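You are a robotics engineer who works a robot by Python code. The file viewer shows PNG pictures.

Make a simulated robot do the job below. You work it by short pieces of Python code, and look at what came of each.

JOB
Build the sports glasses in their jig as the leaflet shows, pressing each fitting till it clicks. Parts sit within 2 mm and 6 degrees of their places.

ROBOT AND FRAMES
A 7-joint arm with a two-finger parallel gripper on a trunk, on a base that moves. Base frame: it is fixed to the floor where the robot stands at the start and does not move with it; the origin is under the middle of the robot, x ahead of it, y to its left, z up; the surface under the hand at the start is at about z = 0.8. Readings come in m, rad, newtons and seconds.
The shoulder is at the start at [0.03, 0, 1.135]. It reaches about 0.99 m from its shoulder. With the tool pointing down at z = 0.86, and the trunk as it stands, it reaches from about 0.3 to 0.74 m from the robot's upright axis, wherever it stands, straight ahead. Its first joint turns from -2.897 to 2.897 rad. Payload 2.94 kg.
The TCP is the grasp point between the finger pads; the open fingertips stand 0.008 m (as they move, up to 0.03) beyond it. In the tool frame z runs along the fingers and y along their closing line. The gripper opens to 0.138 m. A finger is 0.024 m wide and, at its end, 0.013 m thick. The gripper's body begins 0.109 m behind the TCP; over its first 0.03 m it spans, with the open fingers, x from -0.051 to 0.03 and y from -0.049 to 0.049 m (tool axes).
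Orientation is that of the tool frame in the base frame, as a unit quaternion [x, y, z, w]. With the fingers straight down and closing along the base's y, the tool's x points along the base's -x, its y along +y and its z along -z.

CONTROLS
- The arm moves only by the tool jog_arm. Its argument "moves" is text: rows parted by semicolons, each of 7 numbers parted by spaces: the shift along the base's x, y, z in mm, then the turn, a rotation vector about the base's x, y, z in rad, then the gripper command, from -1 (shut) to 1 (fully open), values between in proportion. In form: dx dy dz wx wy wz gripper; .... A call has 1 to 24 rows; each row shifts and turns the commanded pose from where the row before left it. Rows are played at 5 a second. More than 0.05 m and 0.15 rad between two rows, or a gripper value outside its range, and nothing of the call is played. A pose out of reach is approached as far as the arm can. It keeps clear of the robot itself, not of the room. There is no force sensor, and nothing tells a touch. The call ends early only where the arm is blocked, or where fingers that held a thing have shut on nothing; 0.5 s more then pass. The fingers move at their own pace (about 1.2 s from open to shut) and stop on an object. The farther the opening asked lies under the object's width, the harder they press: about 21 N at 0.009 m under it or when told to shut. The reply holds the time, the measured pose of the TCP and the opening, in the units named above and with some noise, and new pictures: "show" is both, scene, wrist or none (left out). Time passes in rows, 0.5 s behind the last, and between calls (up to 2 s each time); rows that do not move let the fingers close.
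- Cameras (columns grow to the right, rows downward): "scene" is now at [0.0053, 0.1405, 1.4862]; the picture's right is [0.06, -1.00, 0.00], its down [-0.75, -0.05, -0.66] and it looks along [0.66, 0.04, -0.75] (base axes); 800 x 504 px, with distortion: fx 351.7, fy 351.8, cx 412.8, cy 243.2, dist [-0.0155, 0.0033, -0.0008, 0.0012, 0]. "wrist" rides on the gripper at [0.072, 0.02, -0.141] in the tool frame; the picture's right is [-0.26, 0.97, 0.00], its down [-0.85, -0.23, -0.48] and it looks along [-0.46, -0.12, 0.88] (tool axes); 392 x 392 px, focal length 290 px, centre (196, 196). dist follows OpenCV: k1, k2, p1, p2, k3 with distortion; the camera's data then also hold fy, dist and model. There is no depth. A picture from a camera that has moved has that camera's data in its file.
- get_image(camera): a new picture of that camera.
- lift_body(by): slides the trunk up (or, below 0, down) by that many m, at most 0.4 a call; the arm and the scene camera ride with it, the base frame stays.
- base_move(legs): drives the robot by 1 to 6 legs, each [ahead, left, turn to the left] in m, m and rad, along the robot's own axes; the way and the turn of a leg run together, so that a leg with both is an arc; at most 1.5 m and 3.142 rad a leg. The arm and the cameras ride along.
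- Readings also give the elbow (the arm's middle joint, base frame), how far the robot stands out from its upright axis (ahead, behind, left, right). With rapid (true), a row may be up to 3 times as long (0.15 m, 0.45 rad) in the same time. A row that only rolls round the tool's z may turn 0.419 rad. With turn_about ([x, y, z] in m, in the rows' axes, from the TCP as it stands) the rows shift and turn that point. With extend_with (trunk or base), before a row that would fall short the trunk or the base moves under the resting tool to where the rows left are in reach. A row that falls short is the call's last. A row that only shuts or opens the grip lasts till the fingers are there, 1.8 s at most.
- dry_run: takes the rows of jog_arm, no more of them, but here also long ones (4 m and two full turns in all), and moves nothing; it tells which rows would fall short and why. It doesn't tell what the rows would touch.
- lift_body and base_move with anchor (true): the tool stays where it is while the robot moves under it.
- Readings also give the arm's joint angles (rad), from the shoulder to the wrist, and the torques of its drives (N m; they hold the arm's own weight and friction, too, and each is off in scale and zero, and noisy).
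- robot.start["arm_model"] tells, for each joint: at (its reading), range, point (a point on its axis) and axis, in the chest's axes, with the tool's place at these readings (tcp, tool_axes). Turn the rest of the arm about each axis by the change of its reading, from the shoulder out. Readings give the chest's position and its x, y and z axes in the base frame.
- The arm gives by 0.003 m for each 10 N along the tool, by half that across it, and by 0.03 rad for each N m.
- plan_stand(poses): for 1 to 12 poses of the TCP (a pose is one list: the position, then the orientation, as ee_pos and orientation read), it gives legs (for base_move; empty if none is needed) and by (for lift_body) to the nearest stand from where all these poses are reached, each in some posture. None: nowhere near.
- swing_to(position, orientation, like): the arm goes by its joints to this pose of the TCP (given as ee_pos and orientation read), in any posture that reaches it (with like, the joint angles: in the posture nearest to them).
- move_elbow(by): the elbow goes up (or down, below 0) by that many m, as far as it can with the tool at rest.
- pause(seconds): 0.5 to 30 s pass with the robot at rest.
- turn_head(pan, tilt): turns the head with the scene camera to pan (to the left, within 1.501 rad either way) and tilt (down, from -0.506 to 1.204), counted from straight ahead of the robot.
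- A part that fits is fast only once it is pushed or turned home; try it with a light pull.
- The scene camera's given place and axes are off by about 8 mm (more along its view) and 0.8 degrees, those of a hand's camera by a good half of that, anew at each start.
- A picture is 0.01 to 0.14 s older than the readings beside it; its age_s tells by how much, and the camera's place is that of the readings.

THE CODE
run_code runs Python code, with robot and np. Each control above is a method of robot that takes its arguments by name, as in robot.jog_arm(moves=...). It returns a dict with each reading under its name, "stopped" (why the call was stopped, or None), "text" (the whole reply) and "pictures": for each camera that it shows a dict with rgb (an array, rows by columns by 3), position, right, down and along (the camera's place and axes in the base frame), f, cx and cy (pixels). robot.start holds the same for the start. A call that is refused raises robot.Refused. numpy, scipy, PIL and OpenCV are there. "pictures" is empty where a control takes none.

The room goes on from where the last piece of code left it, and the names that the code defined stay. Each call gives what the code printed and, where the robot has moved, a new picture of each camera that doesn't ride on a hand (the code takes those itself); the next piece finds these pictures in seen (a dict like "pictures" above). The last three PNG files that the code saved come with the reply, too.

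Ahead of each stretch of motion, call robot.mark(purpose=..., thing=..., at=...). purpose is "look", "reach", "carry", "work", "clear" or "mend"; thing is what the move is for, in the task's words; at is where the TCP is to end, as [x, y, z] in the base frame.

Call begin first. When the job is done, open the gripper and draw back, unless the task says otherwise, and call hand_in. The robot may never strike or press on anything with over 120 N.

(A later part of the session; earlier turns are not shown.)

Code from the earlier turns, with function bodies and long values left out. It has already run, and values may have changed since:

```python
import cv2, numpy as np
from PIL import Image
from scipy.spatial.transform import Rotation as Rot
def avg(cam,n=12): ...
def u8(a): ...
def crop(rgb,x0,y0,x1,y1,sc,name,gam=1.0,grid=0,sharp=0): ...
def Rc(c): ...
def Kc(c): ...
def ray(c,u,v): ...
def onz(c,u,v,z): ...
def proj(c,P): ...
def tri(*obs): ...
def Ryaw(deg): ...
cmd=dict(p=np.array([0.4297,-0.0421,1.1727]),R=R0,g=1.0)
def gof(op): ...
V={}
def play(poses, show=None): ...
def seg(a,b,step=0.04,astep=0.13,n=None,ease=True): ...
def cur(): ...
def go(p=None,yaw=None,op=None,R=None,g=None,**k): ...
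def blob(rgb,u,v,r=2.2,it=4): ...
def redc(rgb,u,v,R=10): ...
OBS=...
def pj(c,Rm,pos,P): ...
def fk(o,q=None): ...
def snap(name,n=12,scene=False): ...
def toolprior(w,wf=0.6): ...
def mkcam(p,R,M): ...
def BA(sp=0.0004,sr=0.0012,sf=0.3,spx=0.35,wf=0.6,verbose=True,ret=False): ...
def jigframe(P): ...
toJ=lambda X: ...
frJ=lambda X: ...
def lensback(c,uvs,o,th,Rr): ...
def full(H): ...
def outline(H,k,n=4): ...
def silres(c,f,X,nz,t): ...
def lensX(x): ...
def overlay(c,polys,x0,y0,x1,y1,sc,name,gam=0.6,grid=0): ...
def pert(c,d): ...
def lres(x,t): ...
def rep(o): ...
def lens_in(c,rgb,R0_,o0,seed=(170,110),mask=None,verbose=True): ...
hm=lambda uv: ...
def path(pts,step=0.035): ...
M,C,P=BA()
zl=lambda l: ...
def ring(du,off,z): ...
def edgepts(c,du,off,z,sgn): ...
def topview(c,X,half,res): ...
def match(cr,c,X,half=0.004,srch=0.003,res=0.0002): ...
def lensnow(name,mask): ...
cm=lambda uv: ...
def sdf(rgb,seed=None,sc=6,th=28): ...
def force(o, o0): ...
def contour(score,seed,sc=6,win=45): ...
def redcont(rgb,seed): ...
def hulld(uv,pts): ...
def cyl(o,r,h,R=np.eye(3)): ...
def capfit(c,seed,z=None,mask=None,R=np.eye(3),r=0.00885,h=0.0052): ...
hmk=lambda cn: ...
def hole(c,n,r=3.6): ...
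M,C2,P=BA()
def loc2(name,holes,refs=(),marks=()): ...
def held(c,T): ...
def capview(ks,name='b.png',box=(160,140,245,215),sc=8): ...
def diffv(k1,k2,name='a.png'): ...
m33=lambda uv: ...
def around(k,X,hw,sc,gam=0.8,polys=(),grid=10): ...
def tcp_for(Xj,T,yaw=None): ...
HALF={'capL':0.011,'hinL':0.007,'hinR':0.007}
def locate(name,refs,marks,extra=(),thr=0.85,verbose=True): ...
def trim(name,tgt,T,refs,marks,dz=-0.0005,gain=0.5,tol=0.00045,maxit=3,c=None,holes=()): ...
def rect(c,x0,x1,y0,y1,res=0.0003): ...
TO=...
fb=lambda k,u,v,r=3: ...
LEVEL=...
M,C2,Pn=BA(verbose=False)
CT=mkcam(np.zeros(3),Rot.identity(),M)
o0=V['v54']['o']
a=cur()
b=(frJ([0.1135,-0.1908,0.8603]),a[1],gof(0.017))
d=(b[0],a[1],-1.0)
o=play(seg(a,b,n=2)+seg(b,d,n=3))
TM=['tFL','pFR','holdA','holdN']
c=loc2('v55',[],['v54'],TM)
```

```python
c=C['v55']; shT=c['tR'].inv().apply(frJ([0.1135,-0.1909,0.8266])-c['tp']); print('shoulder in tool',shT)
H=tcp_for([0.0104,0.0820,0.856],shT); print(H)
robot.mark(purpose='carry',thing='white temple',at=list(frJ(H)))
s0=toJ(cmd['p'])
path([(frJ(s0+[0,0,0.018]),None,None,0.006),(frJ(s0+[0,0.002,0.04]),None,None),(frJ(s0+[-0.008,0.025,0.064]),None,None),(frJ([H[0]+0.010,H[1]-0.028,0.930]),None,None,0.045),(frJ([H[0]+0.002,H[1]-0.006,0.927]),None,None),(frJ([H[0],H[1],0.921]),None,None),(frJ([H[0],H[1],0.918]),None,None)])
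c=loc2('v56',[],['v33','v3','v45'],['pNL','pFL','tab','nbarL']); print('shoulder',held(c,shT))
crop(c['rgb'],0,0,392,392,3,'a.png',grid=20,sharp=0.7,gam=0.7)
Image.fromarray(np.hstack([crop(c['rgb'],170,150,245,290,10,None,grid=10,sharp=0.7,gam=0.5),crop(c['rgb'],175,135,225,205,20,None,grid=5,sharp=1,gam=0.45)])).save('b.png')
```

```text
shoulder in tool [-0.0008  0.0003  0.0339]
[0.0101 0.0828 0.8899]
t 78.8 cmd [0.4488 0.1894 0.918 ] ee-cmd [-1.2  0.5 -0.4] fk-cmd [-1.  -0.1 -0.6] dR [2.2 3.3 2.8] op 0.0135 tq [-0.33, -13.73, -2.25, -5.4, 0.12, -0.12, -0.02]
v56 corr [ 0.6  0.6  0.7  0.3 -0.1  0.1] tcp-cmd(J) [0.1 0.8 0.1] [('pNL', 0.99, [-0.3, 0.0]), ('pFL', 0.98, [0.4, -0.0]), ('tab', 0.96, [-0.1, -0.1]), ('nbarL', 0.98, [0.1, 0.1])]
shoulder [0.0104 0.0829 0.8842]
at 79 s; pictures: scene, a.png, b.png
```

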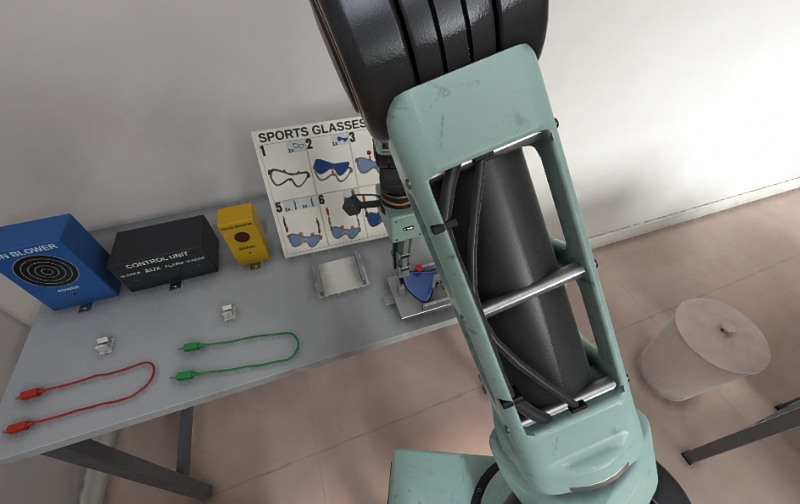

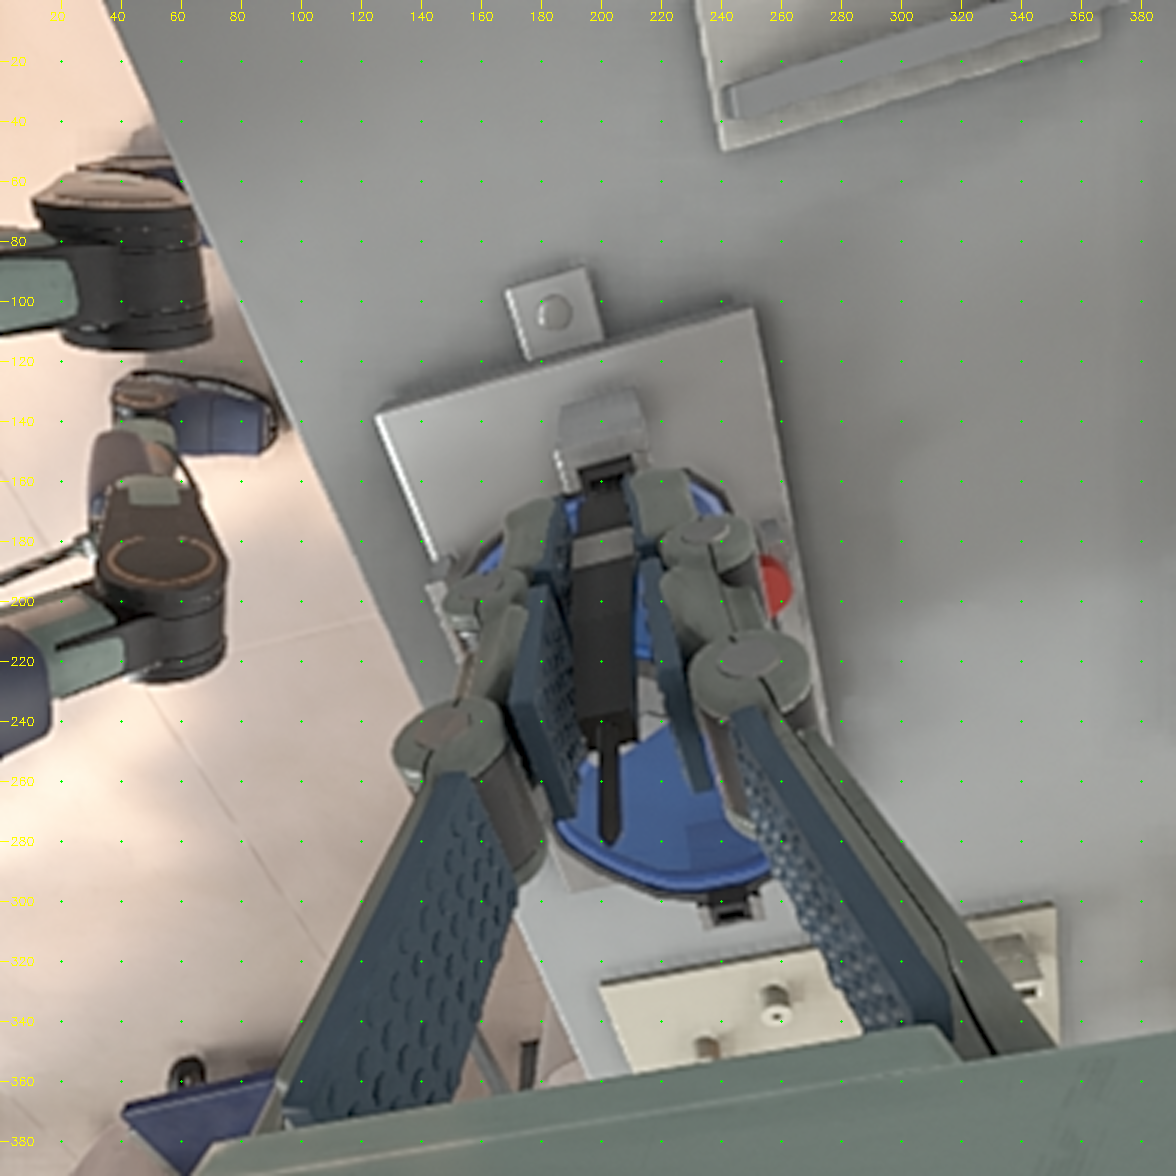

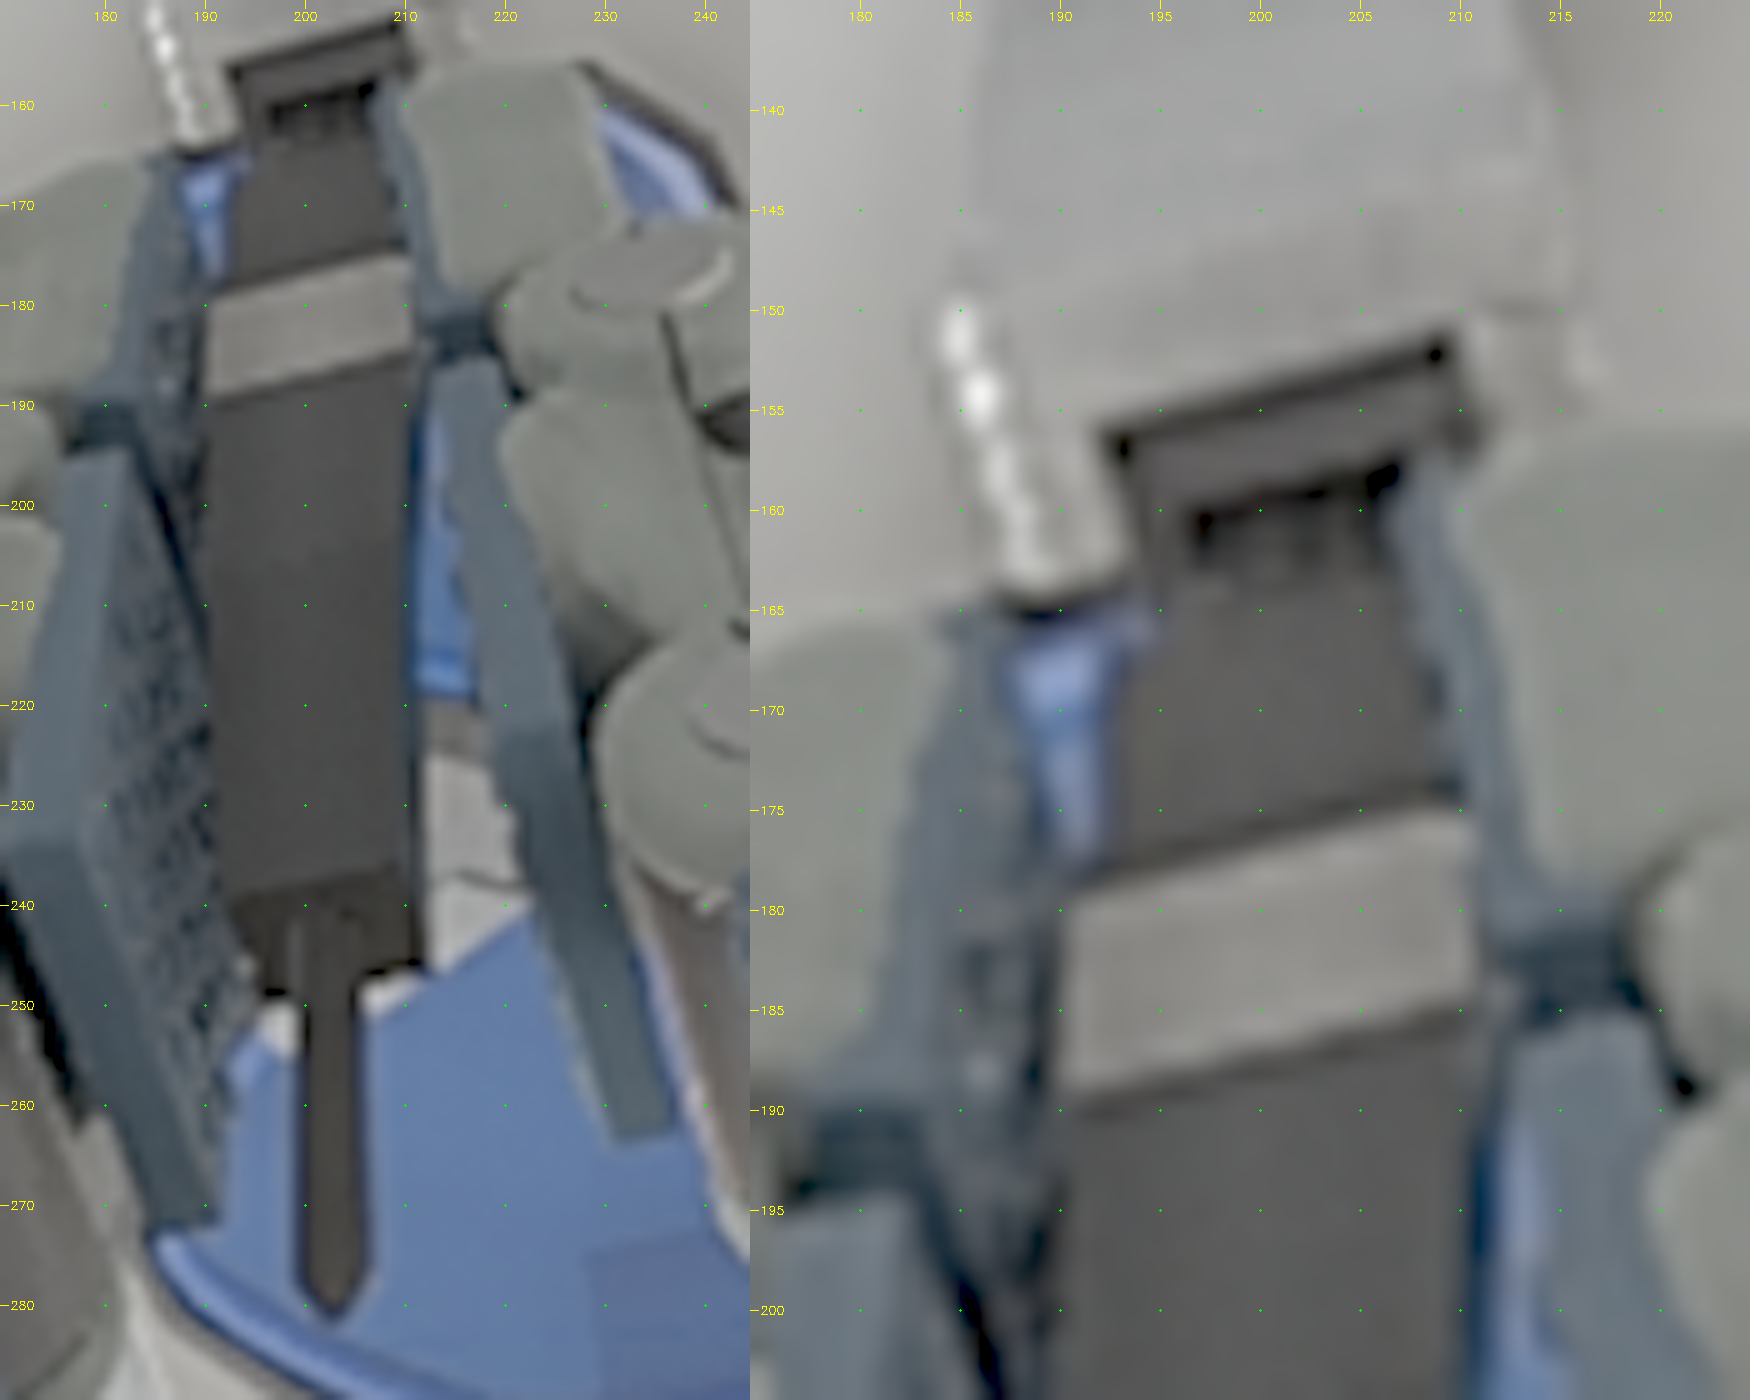

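```python
def rectJ(cx,cy,z,a,b): return frJ(np.array([[cx-a,cy-b,z],[cx+a,cy-b,z],[cx+a,cy+b,z],[cx-a,cy+b,z]]))
pl=[rectJ(0.0104,0.0818,0.8545,0.005,0.0027),rectJ(0.0104,0.0818,0.8562,0.0075,0.0052)]
pr=[rectJ(0.0104,-0.0818,0.8545,0.005,0.0027),rectJ(0.0104,-0.0818,0.8562,0.0075,0.0052)]
r1=np.hstack([around(k,P['hinL'],22,10,gam=0.45,polys=pl,grid=0) for k in ('v8','v3','v45','v56')])
r2=np.hstack([around(k,P['hinR'],22,10,gam=0.45,polys=pr,grid=0) for k in ('v2','v3','v53','v56')])
Image.fromarray(np.vstack([r1,r2])).save('a.png')
c=C['v56']
m56=lambda uv: (uv[:,1]>280)&(uv[:,0]>195)&(uv[:,0]<252)|((uv[:,0]>232)&(uv[:,1]<168))
uv,sc=match(C['v3'],c,P['hinR'],half=0.006); print('hinR shift',toJ(onz(c,*uv,P['hinR'][2]))-toJ(P['hinR']),sc)
```

```text
hinR shift [0.0007 0.0005 0.    ] 0.9740639
at 79 s; pictures: a.png
```

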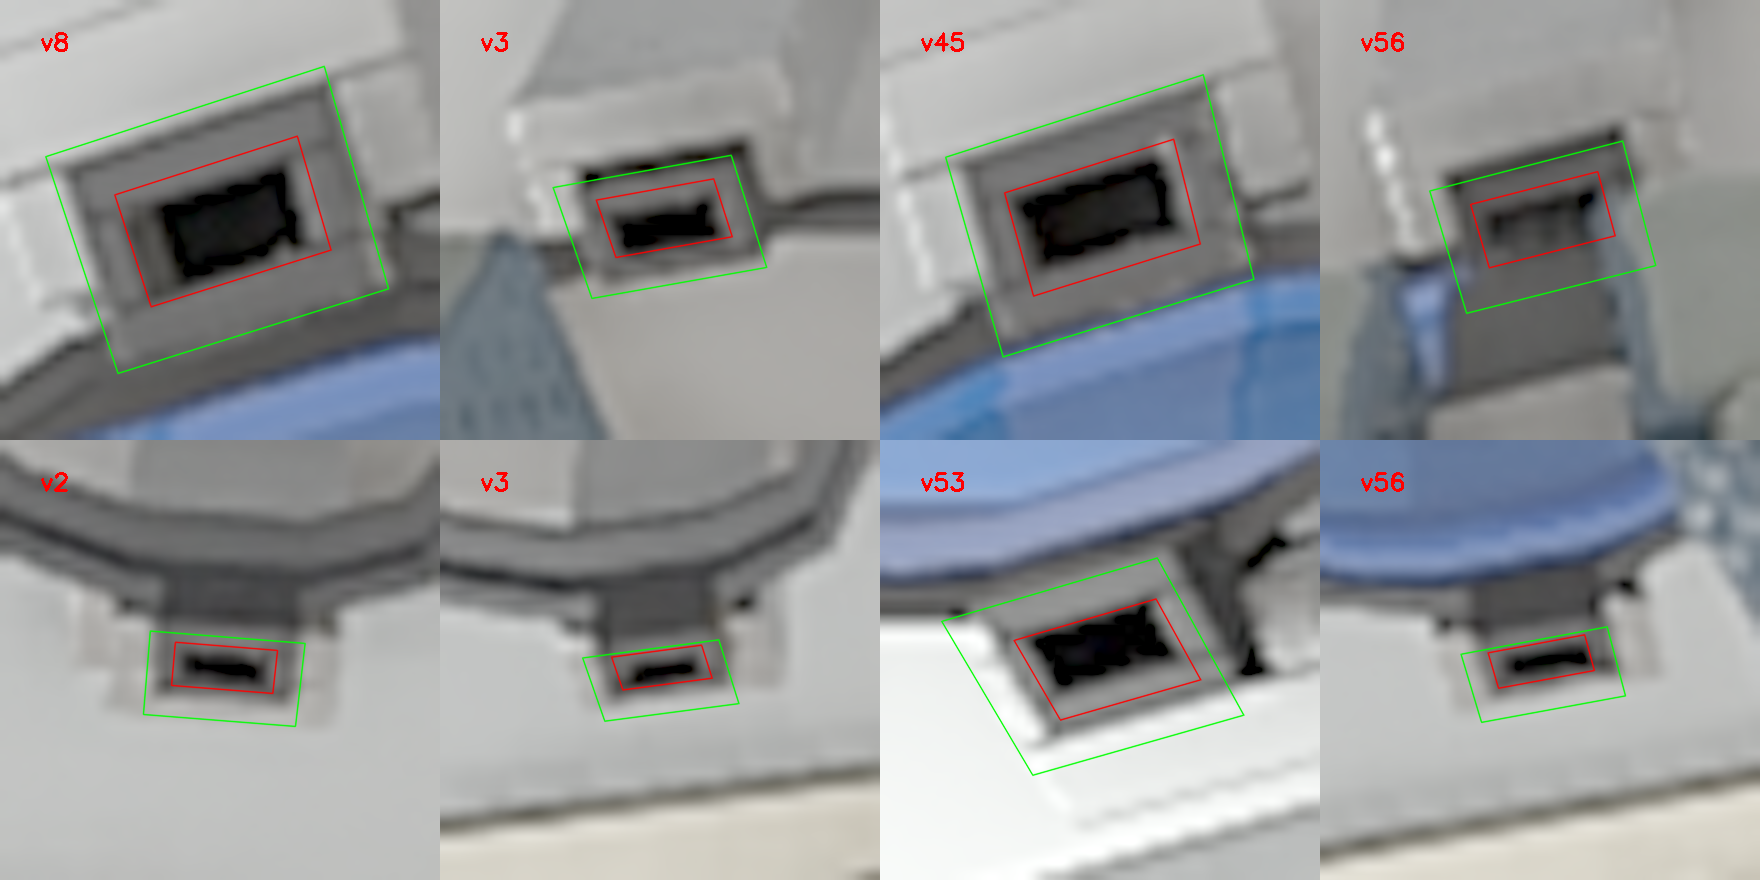

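```python
tipT=onz(CT,202.7,278.3,-0.0606); b1=onz(CT,190.3,179.0,0.0265); b2=onz(CT,210.2,174.3,0.0265); print(tipT,b1,b2)
bc=(b1+b2)/2+[-0.00275,0,0]; ax=(bc-tipT)/(bc-tipT)[2]; print('tilt deg',np.degrees(ax[:2]),'yaw',np.degrees(np.arctan2((b2-b1)[0],(b2-b1)[1])))
tenT=bc+ax*(0.0440-0.0265); print('tenon',tenT)
tgt=np.array([0.0103,0.0823])
H=tcp_for([tgt[0],tgt[1],0.8605],tenT); print(H)
LM=['pNL','pFL','tab']
o=go(frJ(H),step=0.004); o0=o
c=loc2('v57',[],['v56'],LM); print('tenon',held(c,tenT))
def tenview(c,T,name='a.png',side=1):
    X=c['tp']+c['tR'].apply(T); q=toJ(X)
    overlay(c,[rectJ(q[0],q[1],q[2],0.0035,0.0017),rectJ(tgt[0],tgt[1],0.8545,0.0038,0.002)],175,140,230,195,16,name,gam=0.42)
tenview(c,tenT)
```

```text
[-0.0005 -0.0014 -0.0606] [ 0.0022 -0.007   0.0265] [0.002  0.0062 0.0265]
tilt deg [-0.1366  0.6488] yaw -0.9111365170198064
tenon [-0.0007 -0.0002  0.044 ]
[0.0105 0.083  0.9045]
t 79.8 cmd [0.4491 0.1897 0.9045] ee-cmd [0.  0.3 1. ] fk-cmd [-0.8 -0.6  0.1] dR [ 1.5  4.  -0. ] op 0.0135 tq [-0.1, -14.49, -1.68, -5.0, 0.22, -0.09, -0.1]
v57 corr [ 0.7  0.4  0.1  0.2 -0.1  0.6] tcp-cmd(J) [-0.1  0.3  0.6] [('pNL', 0.99, [0.0, 0.3]), ('pFL', 0.99, [0.0, -0.3]), ('tab', 0.98, [0.0, -0.0])]
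tenon [0.0101 0.0828 0.8611]
at 80 s; pictures: scene, a.png
```

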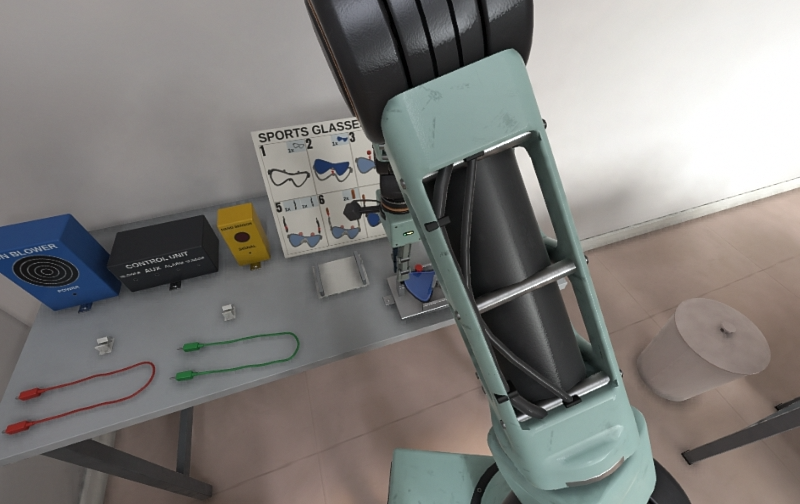

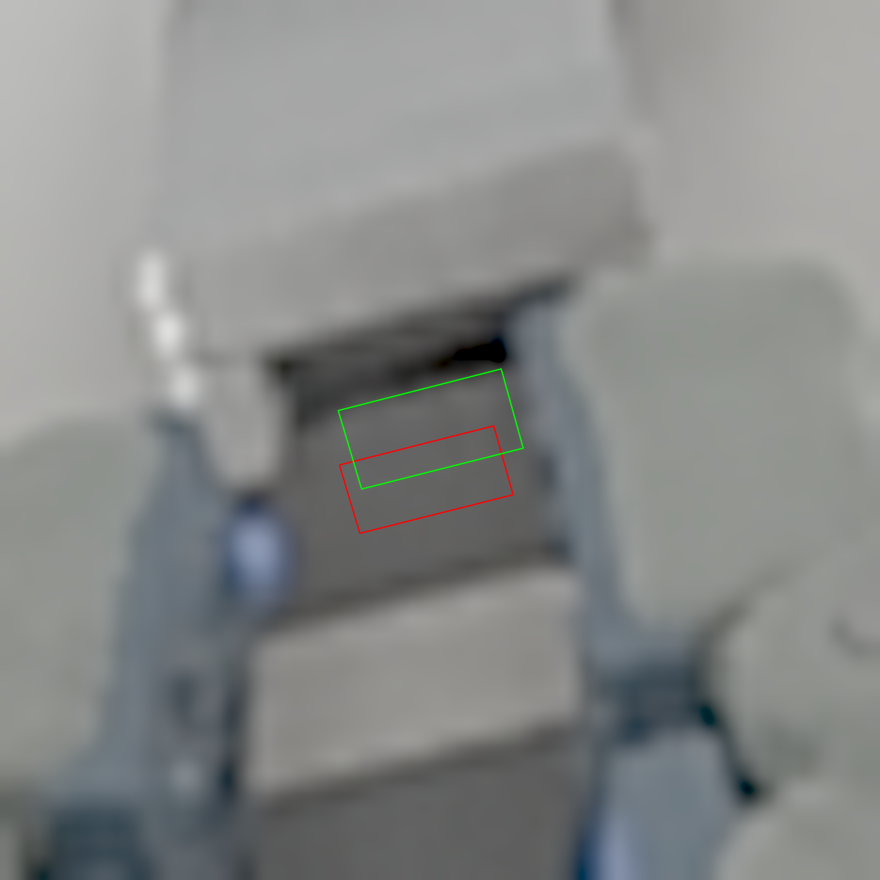

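```python
robot.mark(purpose='work',thing='white temple',at=list(frJ([H[0],H[1],0.890])))
o=go(frJ([H[0],H[1]-0.0002,0.9005]),n=3)
c=loc2('v58',[],['v56'],LM); print('tenon',held(c,tenT),force(o,o0))
def lum(k,box=(182,148,218,186),sc=14,lo=5,g=7):
    a=V[k]['rgb'][box[1]:box[3],box[0]:box[2]]@np.array([0.3,0.59,0.11]); return u8((cv2.resize(a.astype(np.float32),None,fx=sc,fy=sc,interpolation=cv2.INTER_CUBIC)-lo)*g)
Image.fromarray(np.hstack([lum(k) for k in ('v56','v57','v58')])).save('a.png')
diffv('v57','v58','b.png')
```

```text
t 80.8 cmd [0.4491 0.1896 0.9005] ee-cmd [0.7 1.5 1.4] fk-cmd [-0.9  0.4  0.8] dR [2.9 3.2 2.2] op 0.0135 tq [0.31, -12.96, -1.76, -4.37, 0.2, -0.09, -0.08]
v58 corr [ 0.6 -0.3  0.4 -0.2 -0.1  0.6] tcp-cmd(J) [0.1 0.6 1.3] [('pNL', 1.0, [0.0, 0.3]), ('pFL', 0.99, [0.1, -0.2]), ('tab', 0.99, [-0.1, 0.0])]
tenon [0.0104 0.0828 0.8578] [-0.3  0.8  3.5]
at 81 s; pictures: scene, a.png, b.png
```

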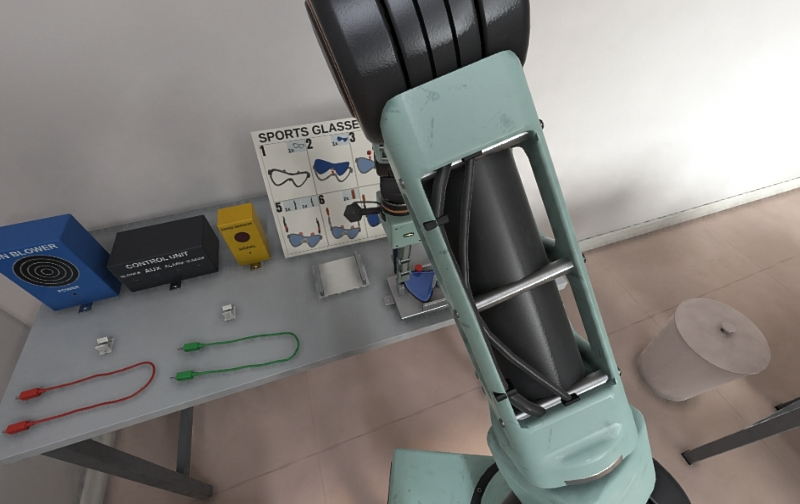

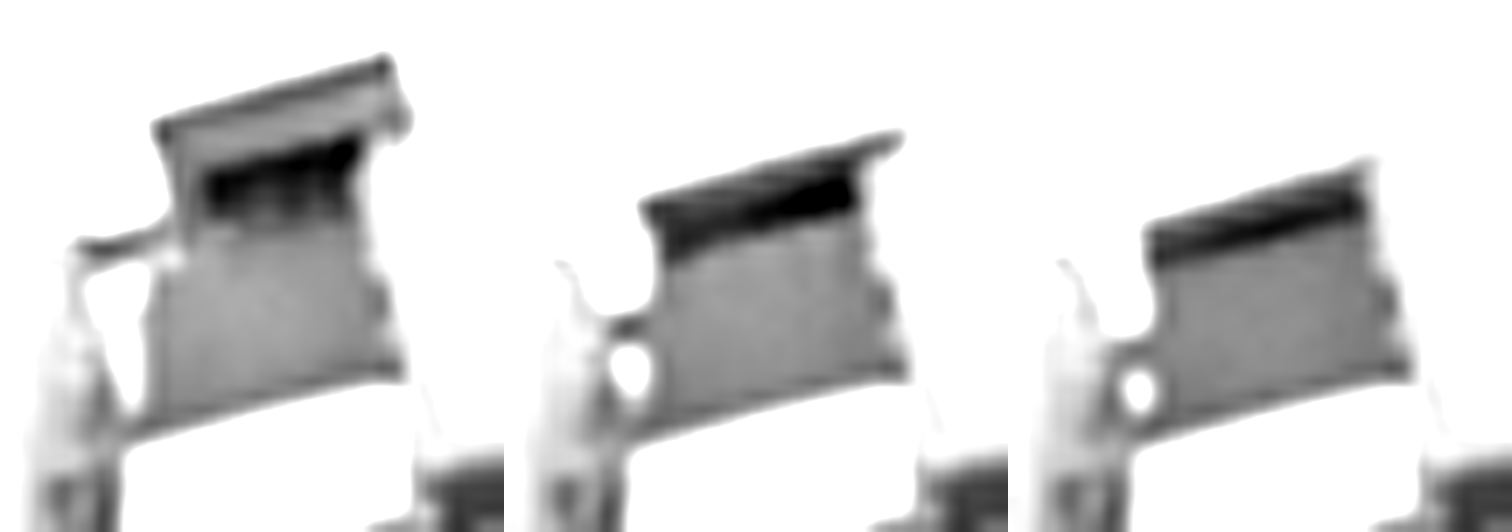

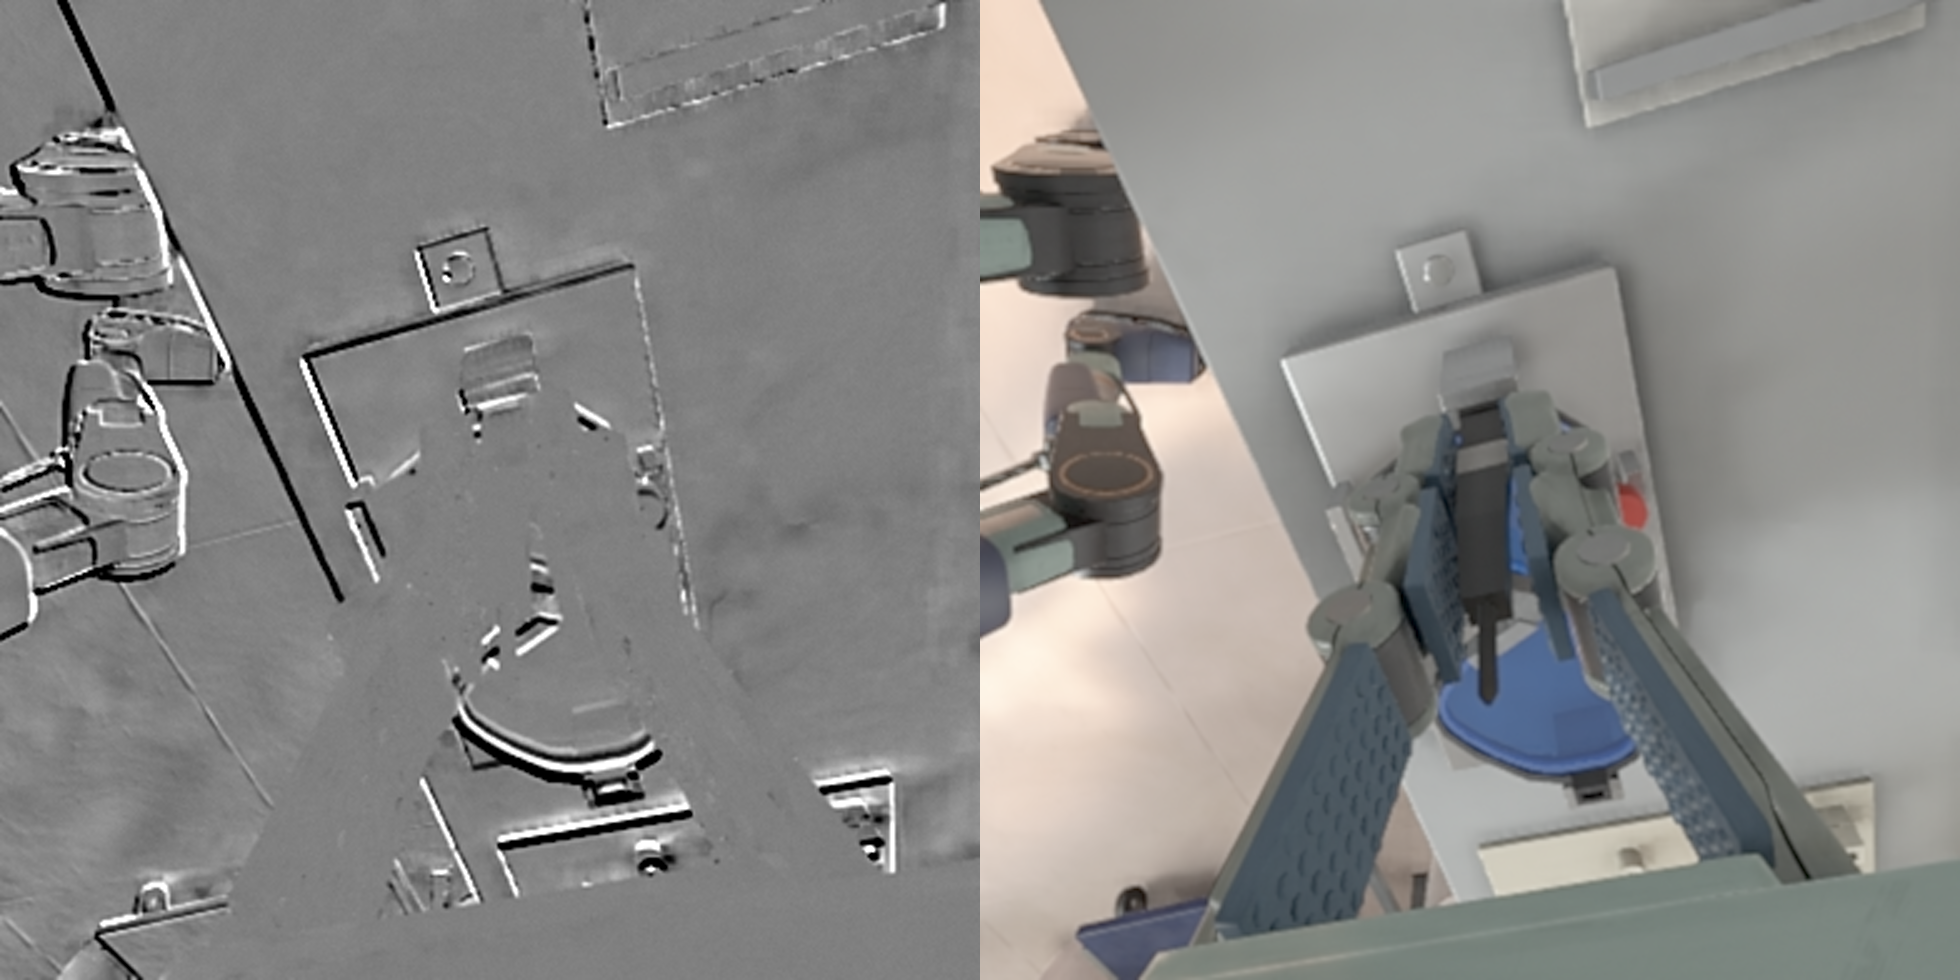

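```python
o=go(frJ([H[0],H[1],0.8940]),n=4)
c=loc2('v59',[],['v56'],LM); print('tcp',toJ(c['tp']),force(o,o0))
Image.fromarray(np.hstack([lum(k) for k in ('v57','v58','v59')])).save('a.png')
diffv('v58','v59','b.png')
```

```text
t 82.0 cmd [0.4491 0.1897 0.894 ] ee-cmd [2.  1.3 4.9] fk-cmd [-0.3  0.7  4.7] dR [ 1.1 -0.2 -0.2] op 0.0135 tq [-0.97, -10.02, -0.43, -2.64, 0.37, -0.53, 0.0]
v59 corr [ 0.7 -0.4  0.5 -0.2 -0.   0.8] tcp-cmd(J) [0.9 0.4 5.4] [('pNL', 0.99, [-0.0, 0.4]), ('pFL', 0.98, [0.1, -0.3]), ('tab', 0.99, [-0.0, 0.1])]
tcp [0.0114 0.0834 0.8994] [-0.8 -1.  11.2]
at 82 s; pictures: scene, a.png, b.png
```

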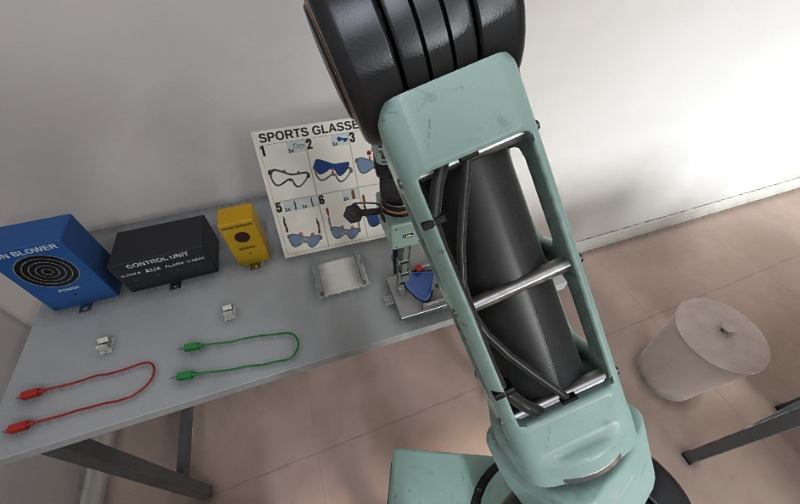

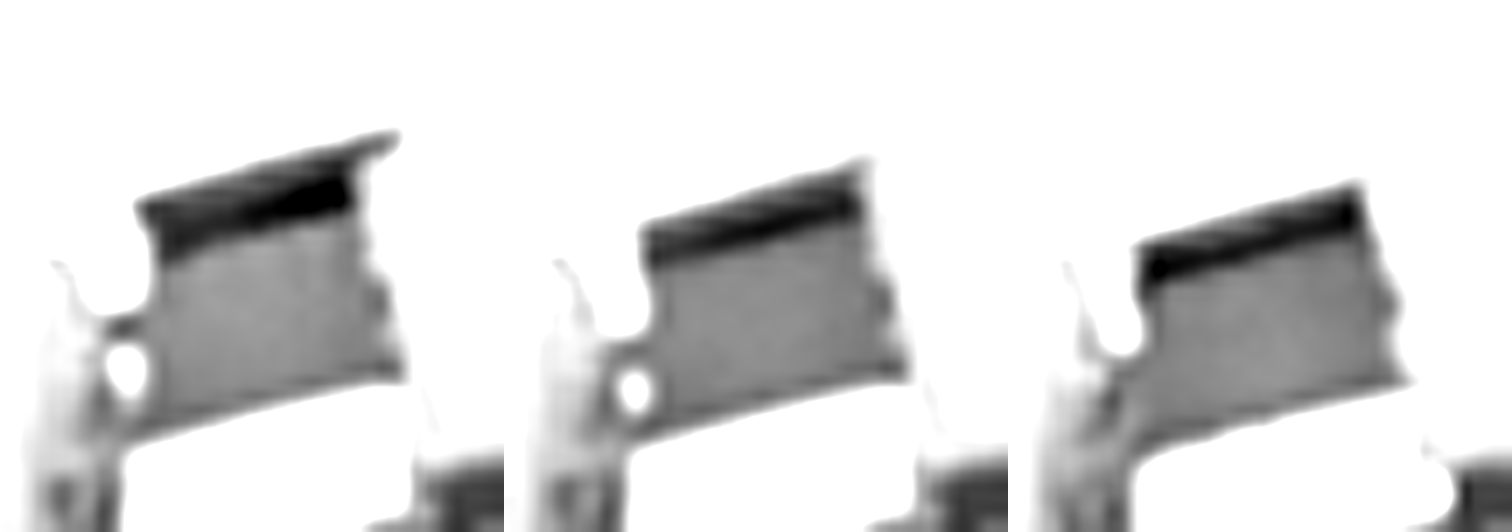

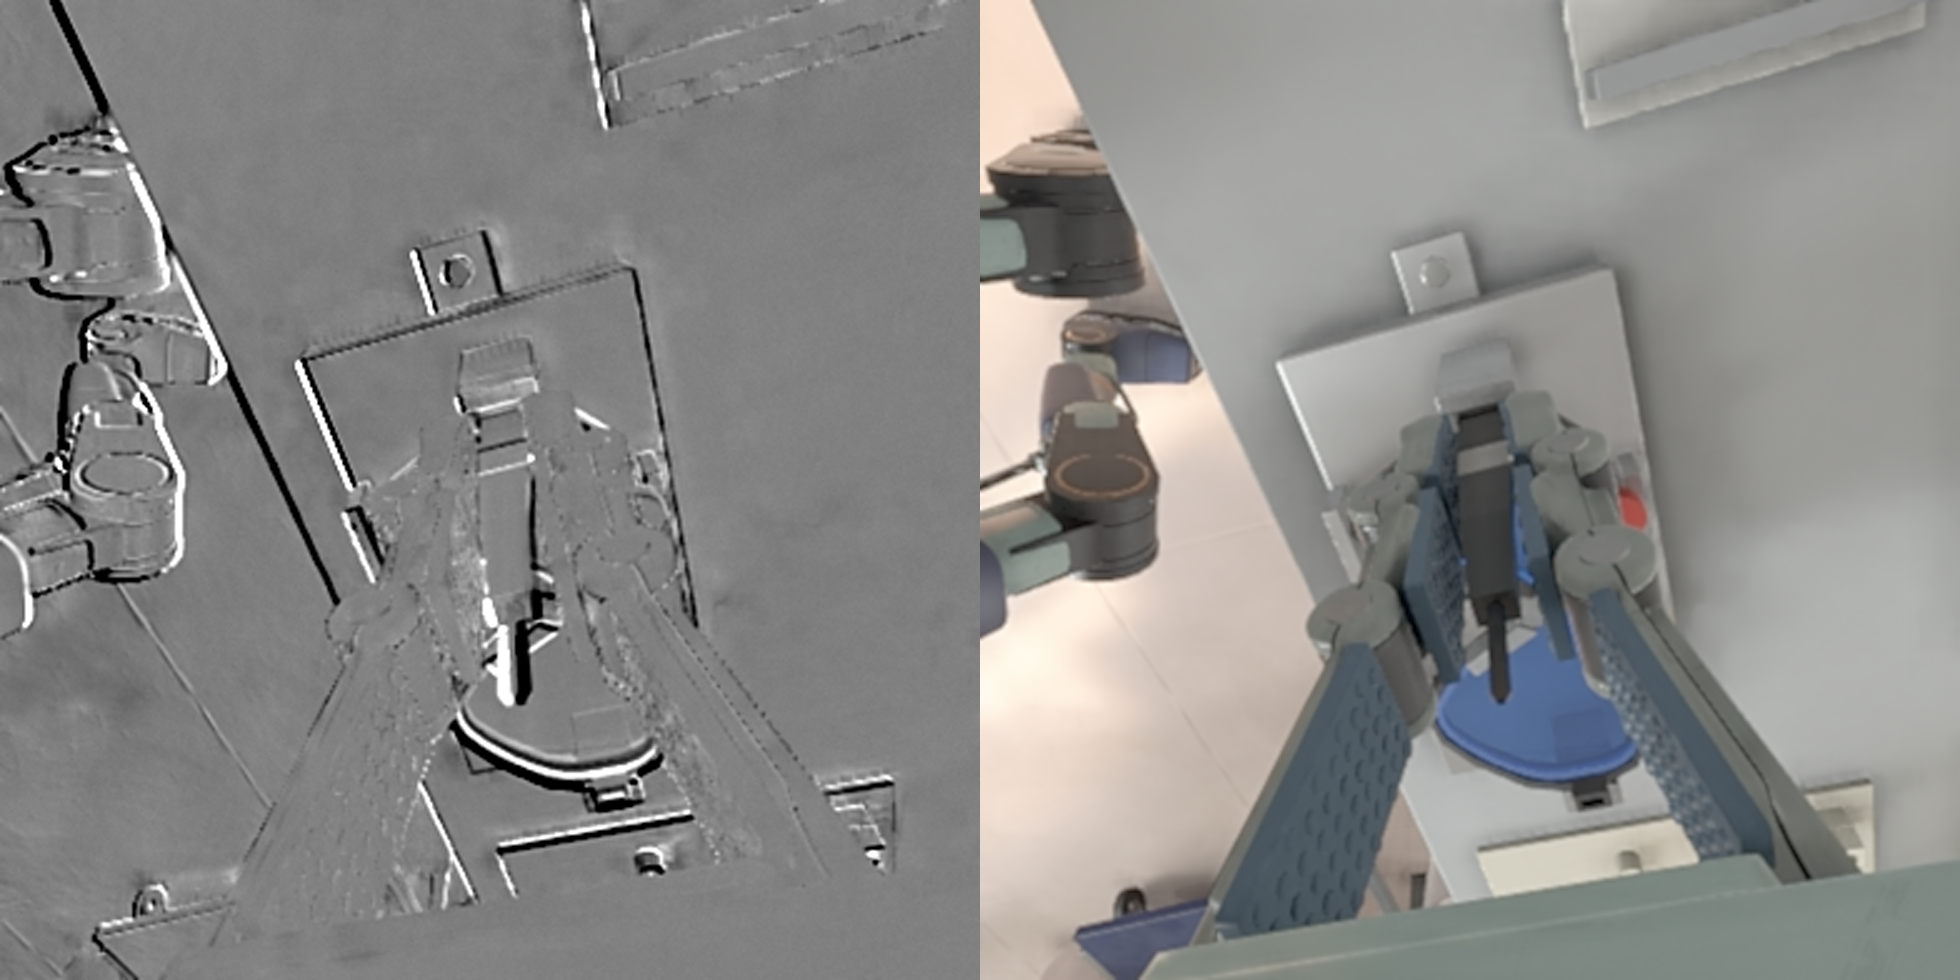

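```python
o=go(frJ([H[0]+0.0004,H[1]+0.0002,0.9015]),n=4)
c=loc2('v60',[],['v56'],LM); print('tcp',toJ(c['tp']),force(o,o0))
diffv('v59','v60','b.png')
Image.fromarray(np.hstack([crop(V[k]['rgb'],135,130,285,330,6,None,gam=0.5) for k in ('v59','v60')])).save('a.png')
```

```text
t 83.1 cmd [0.4494 0.1901 0.9015] ee-cmd [ 0.6 -0.8  0.2] fk-cmd [-0.3  0.6 -0.2] dR [0.1 0.3 0.1] op 0.0135 tq [-1.44, -15.65, -0.9, -5.77, 0.54, 0.1, -0.03]
v60 corr [ 0.5 -0.   0.  -0.1 -0.   0.9] tcp-cmd(J) [ 0.5  0.4 -0.1] [('pNL', 1.0, [0.1, 0.3]), ('pFL', 0.99, [-0.0, -0.4]), ('tab', 0.98, [0.0, 0.0])]
tcp [0.0114 0.0836 0.9014] [-0.1 -2.4 -2.3]
at 83 s; pictures: scene, b.png, a.png
```

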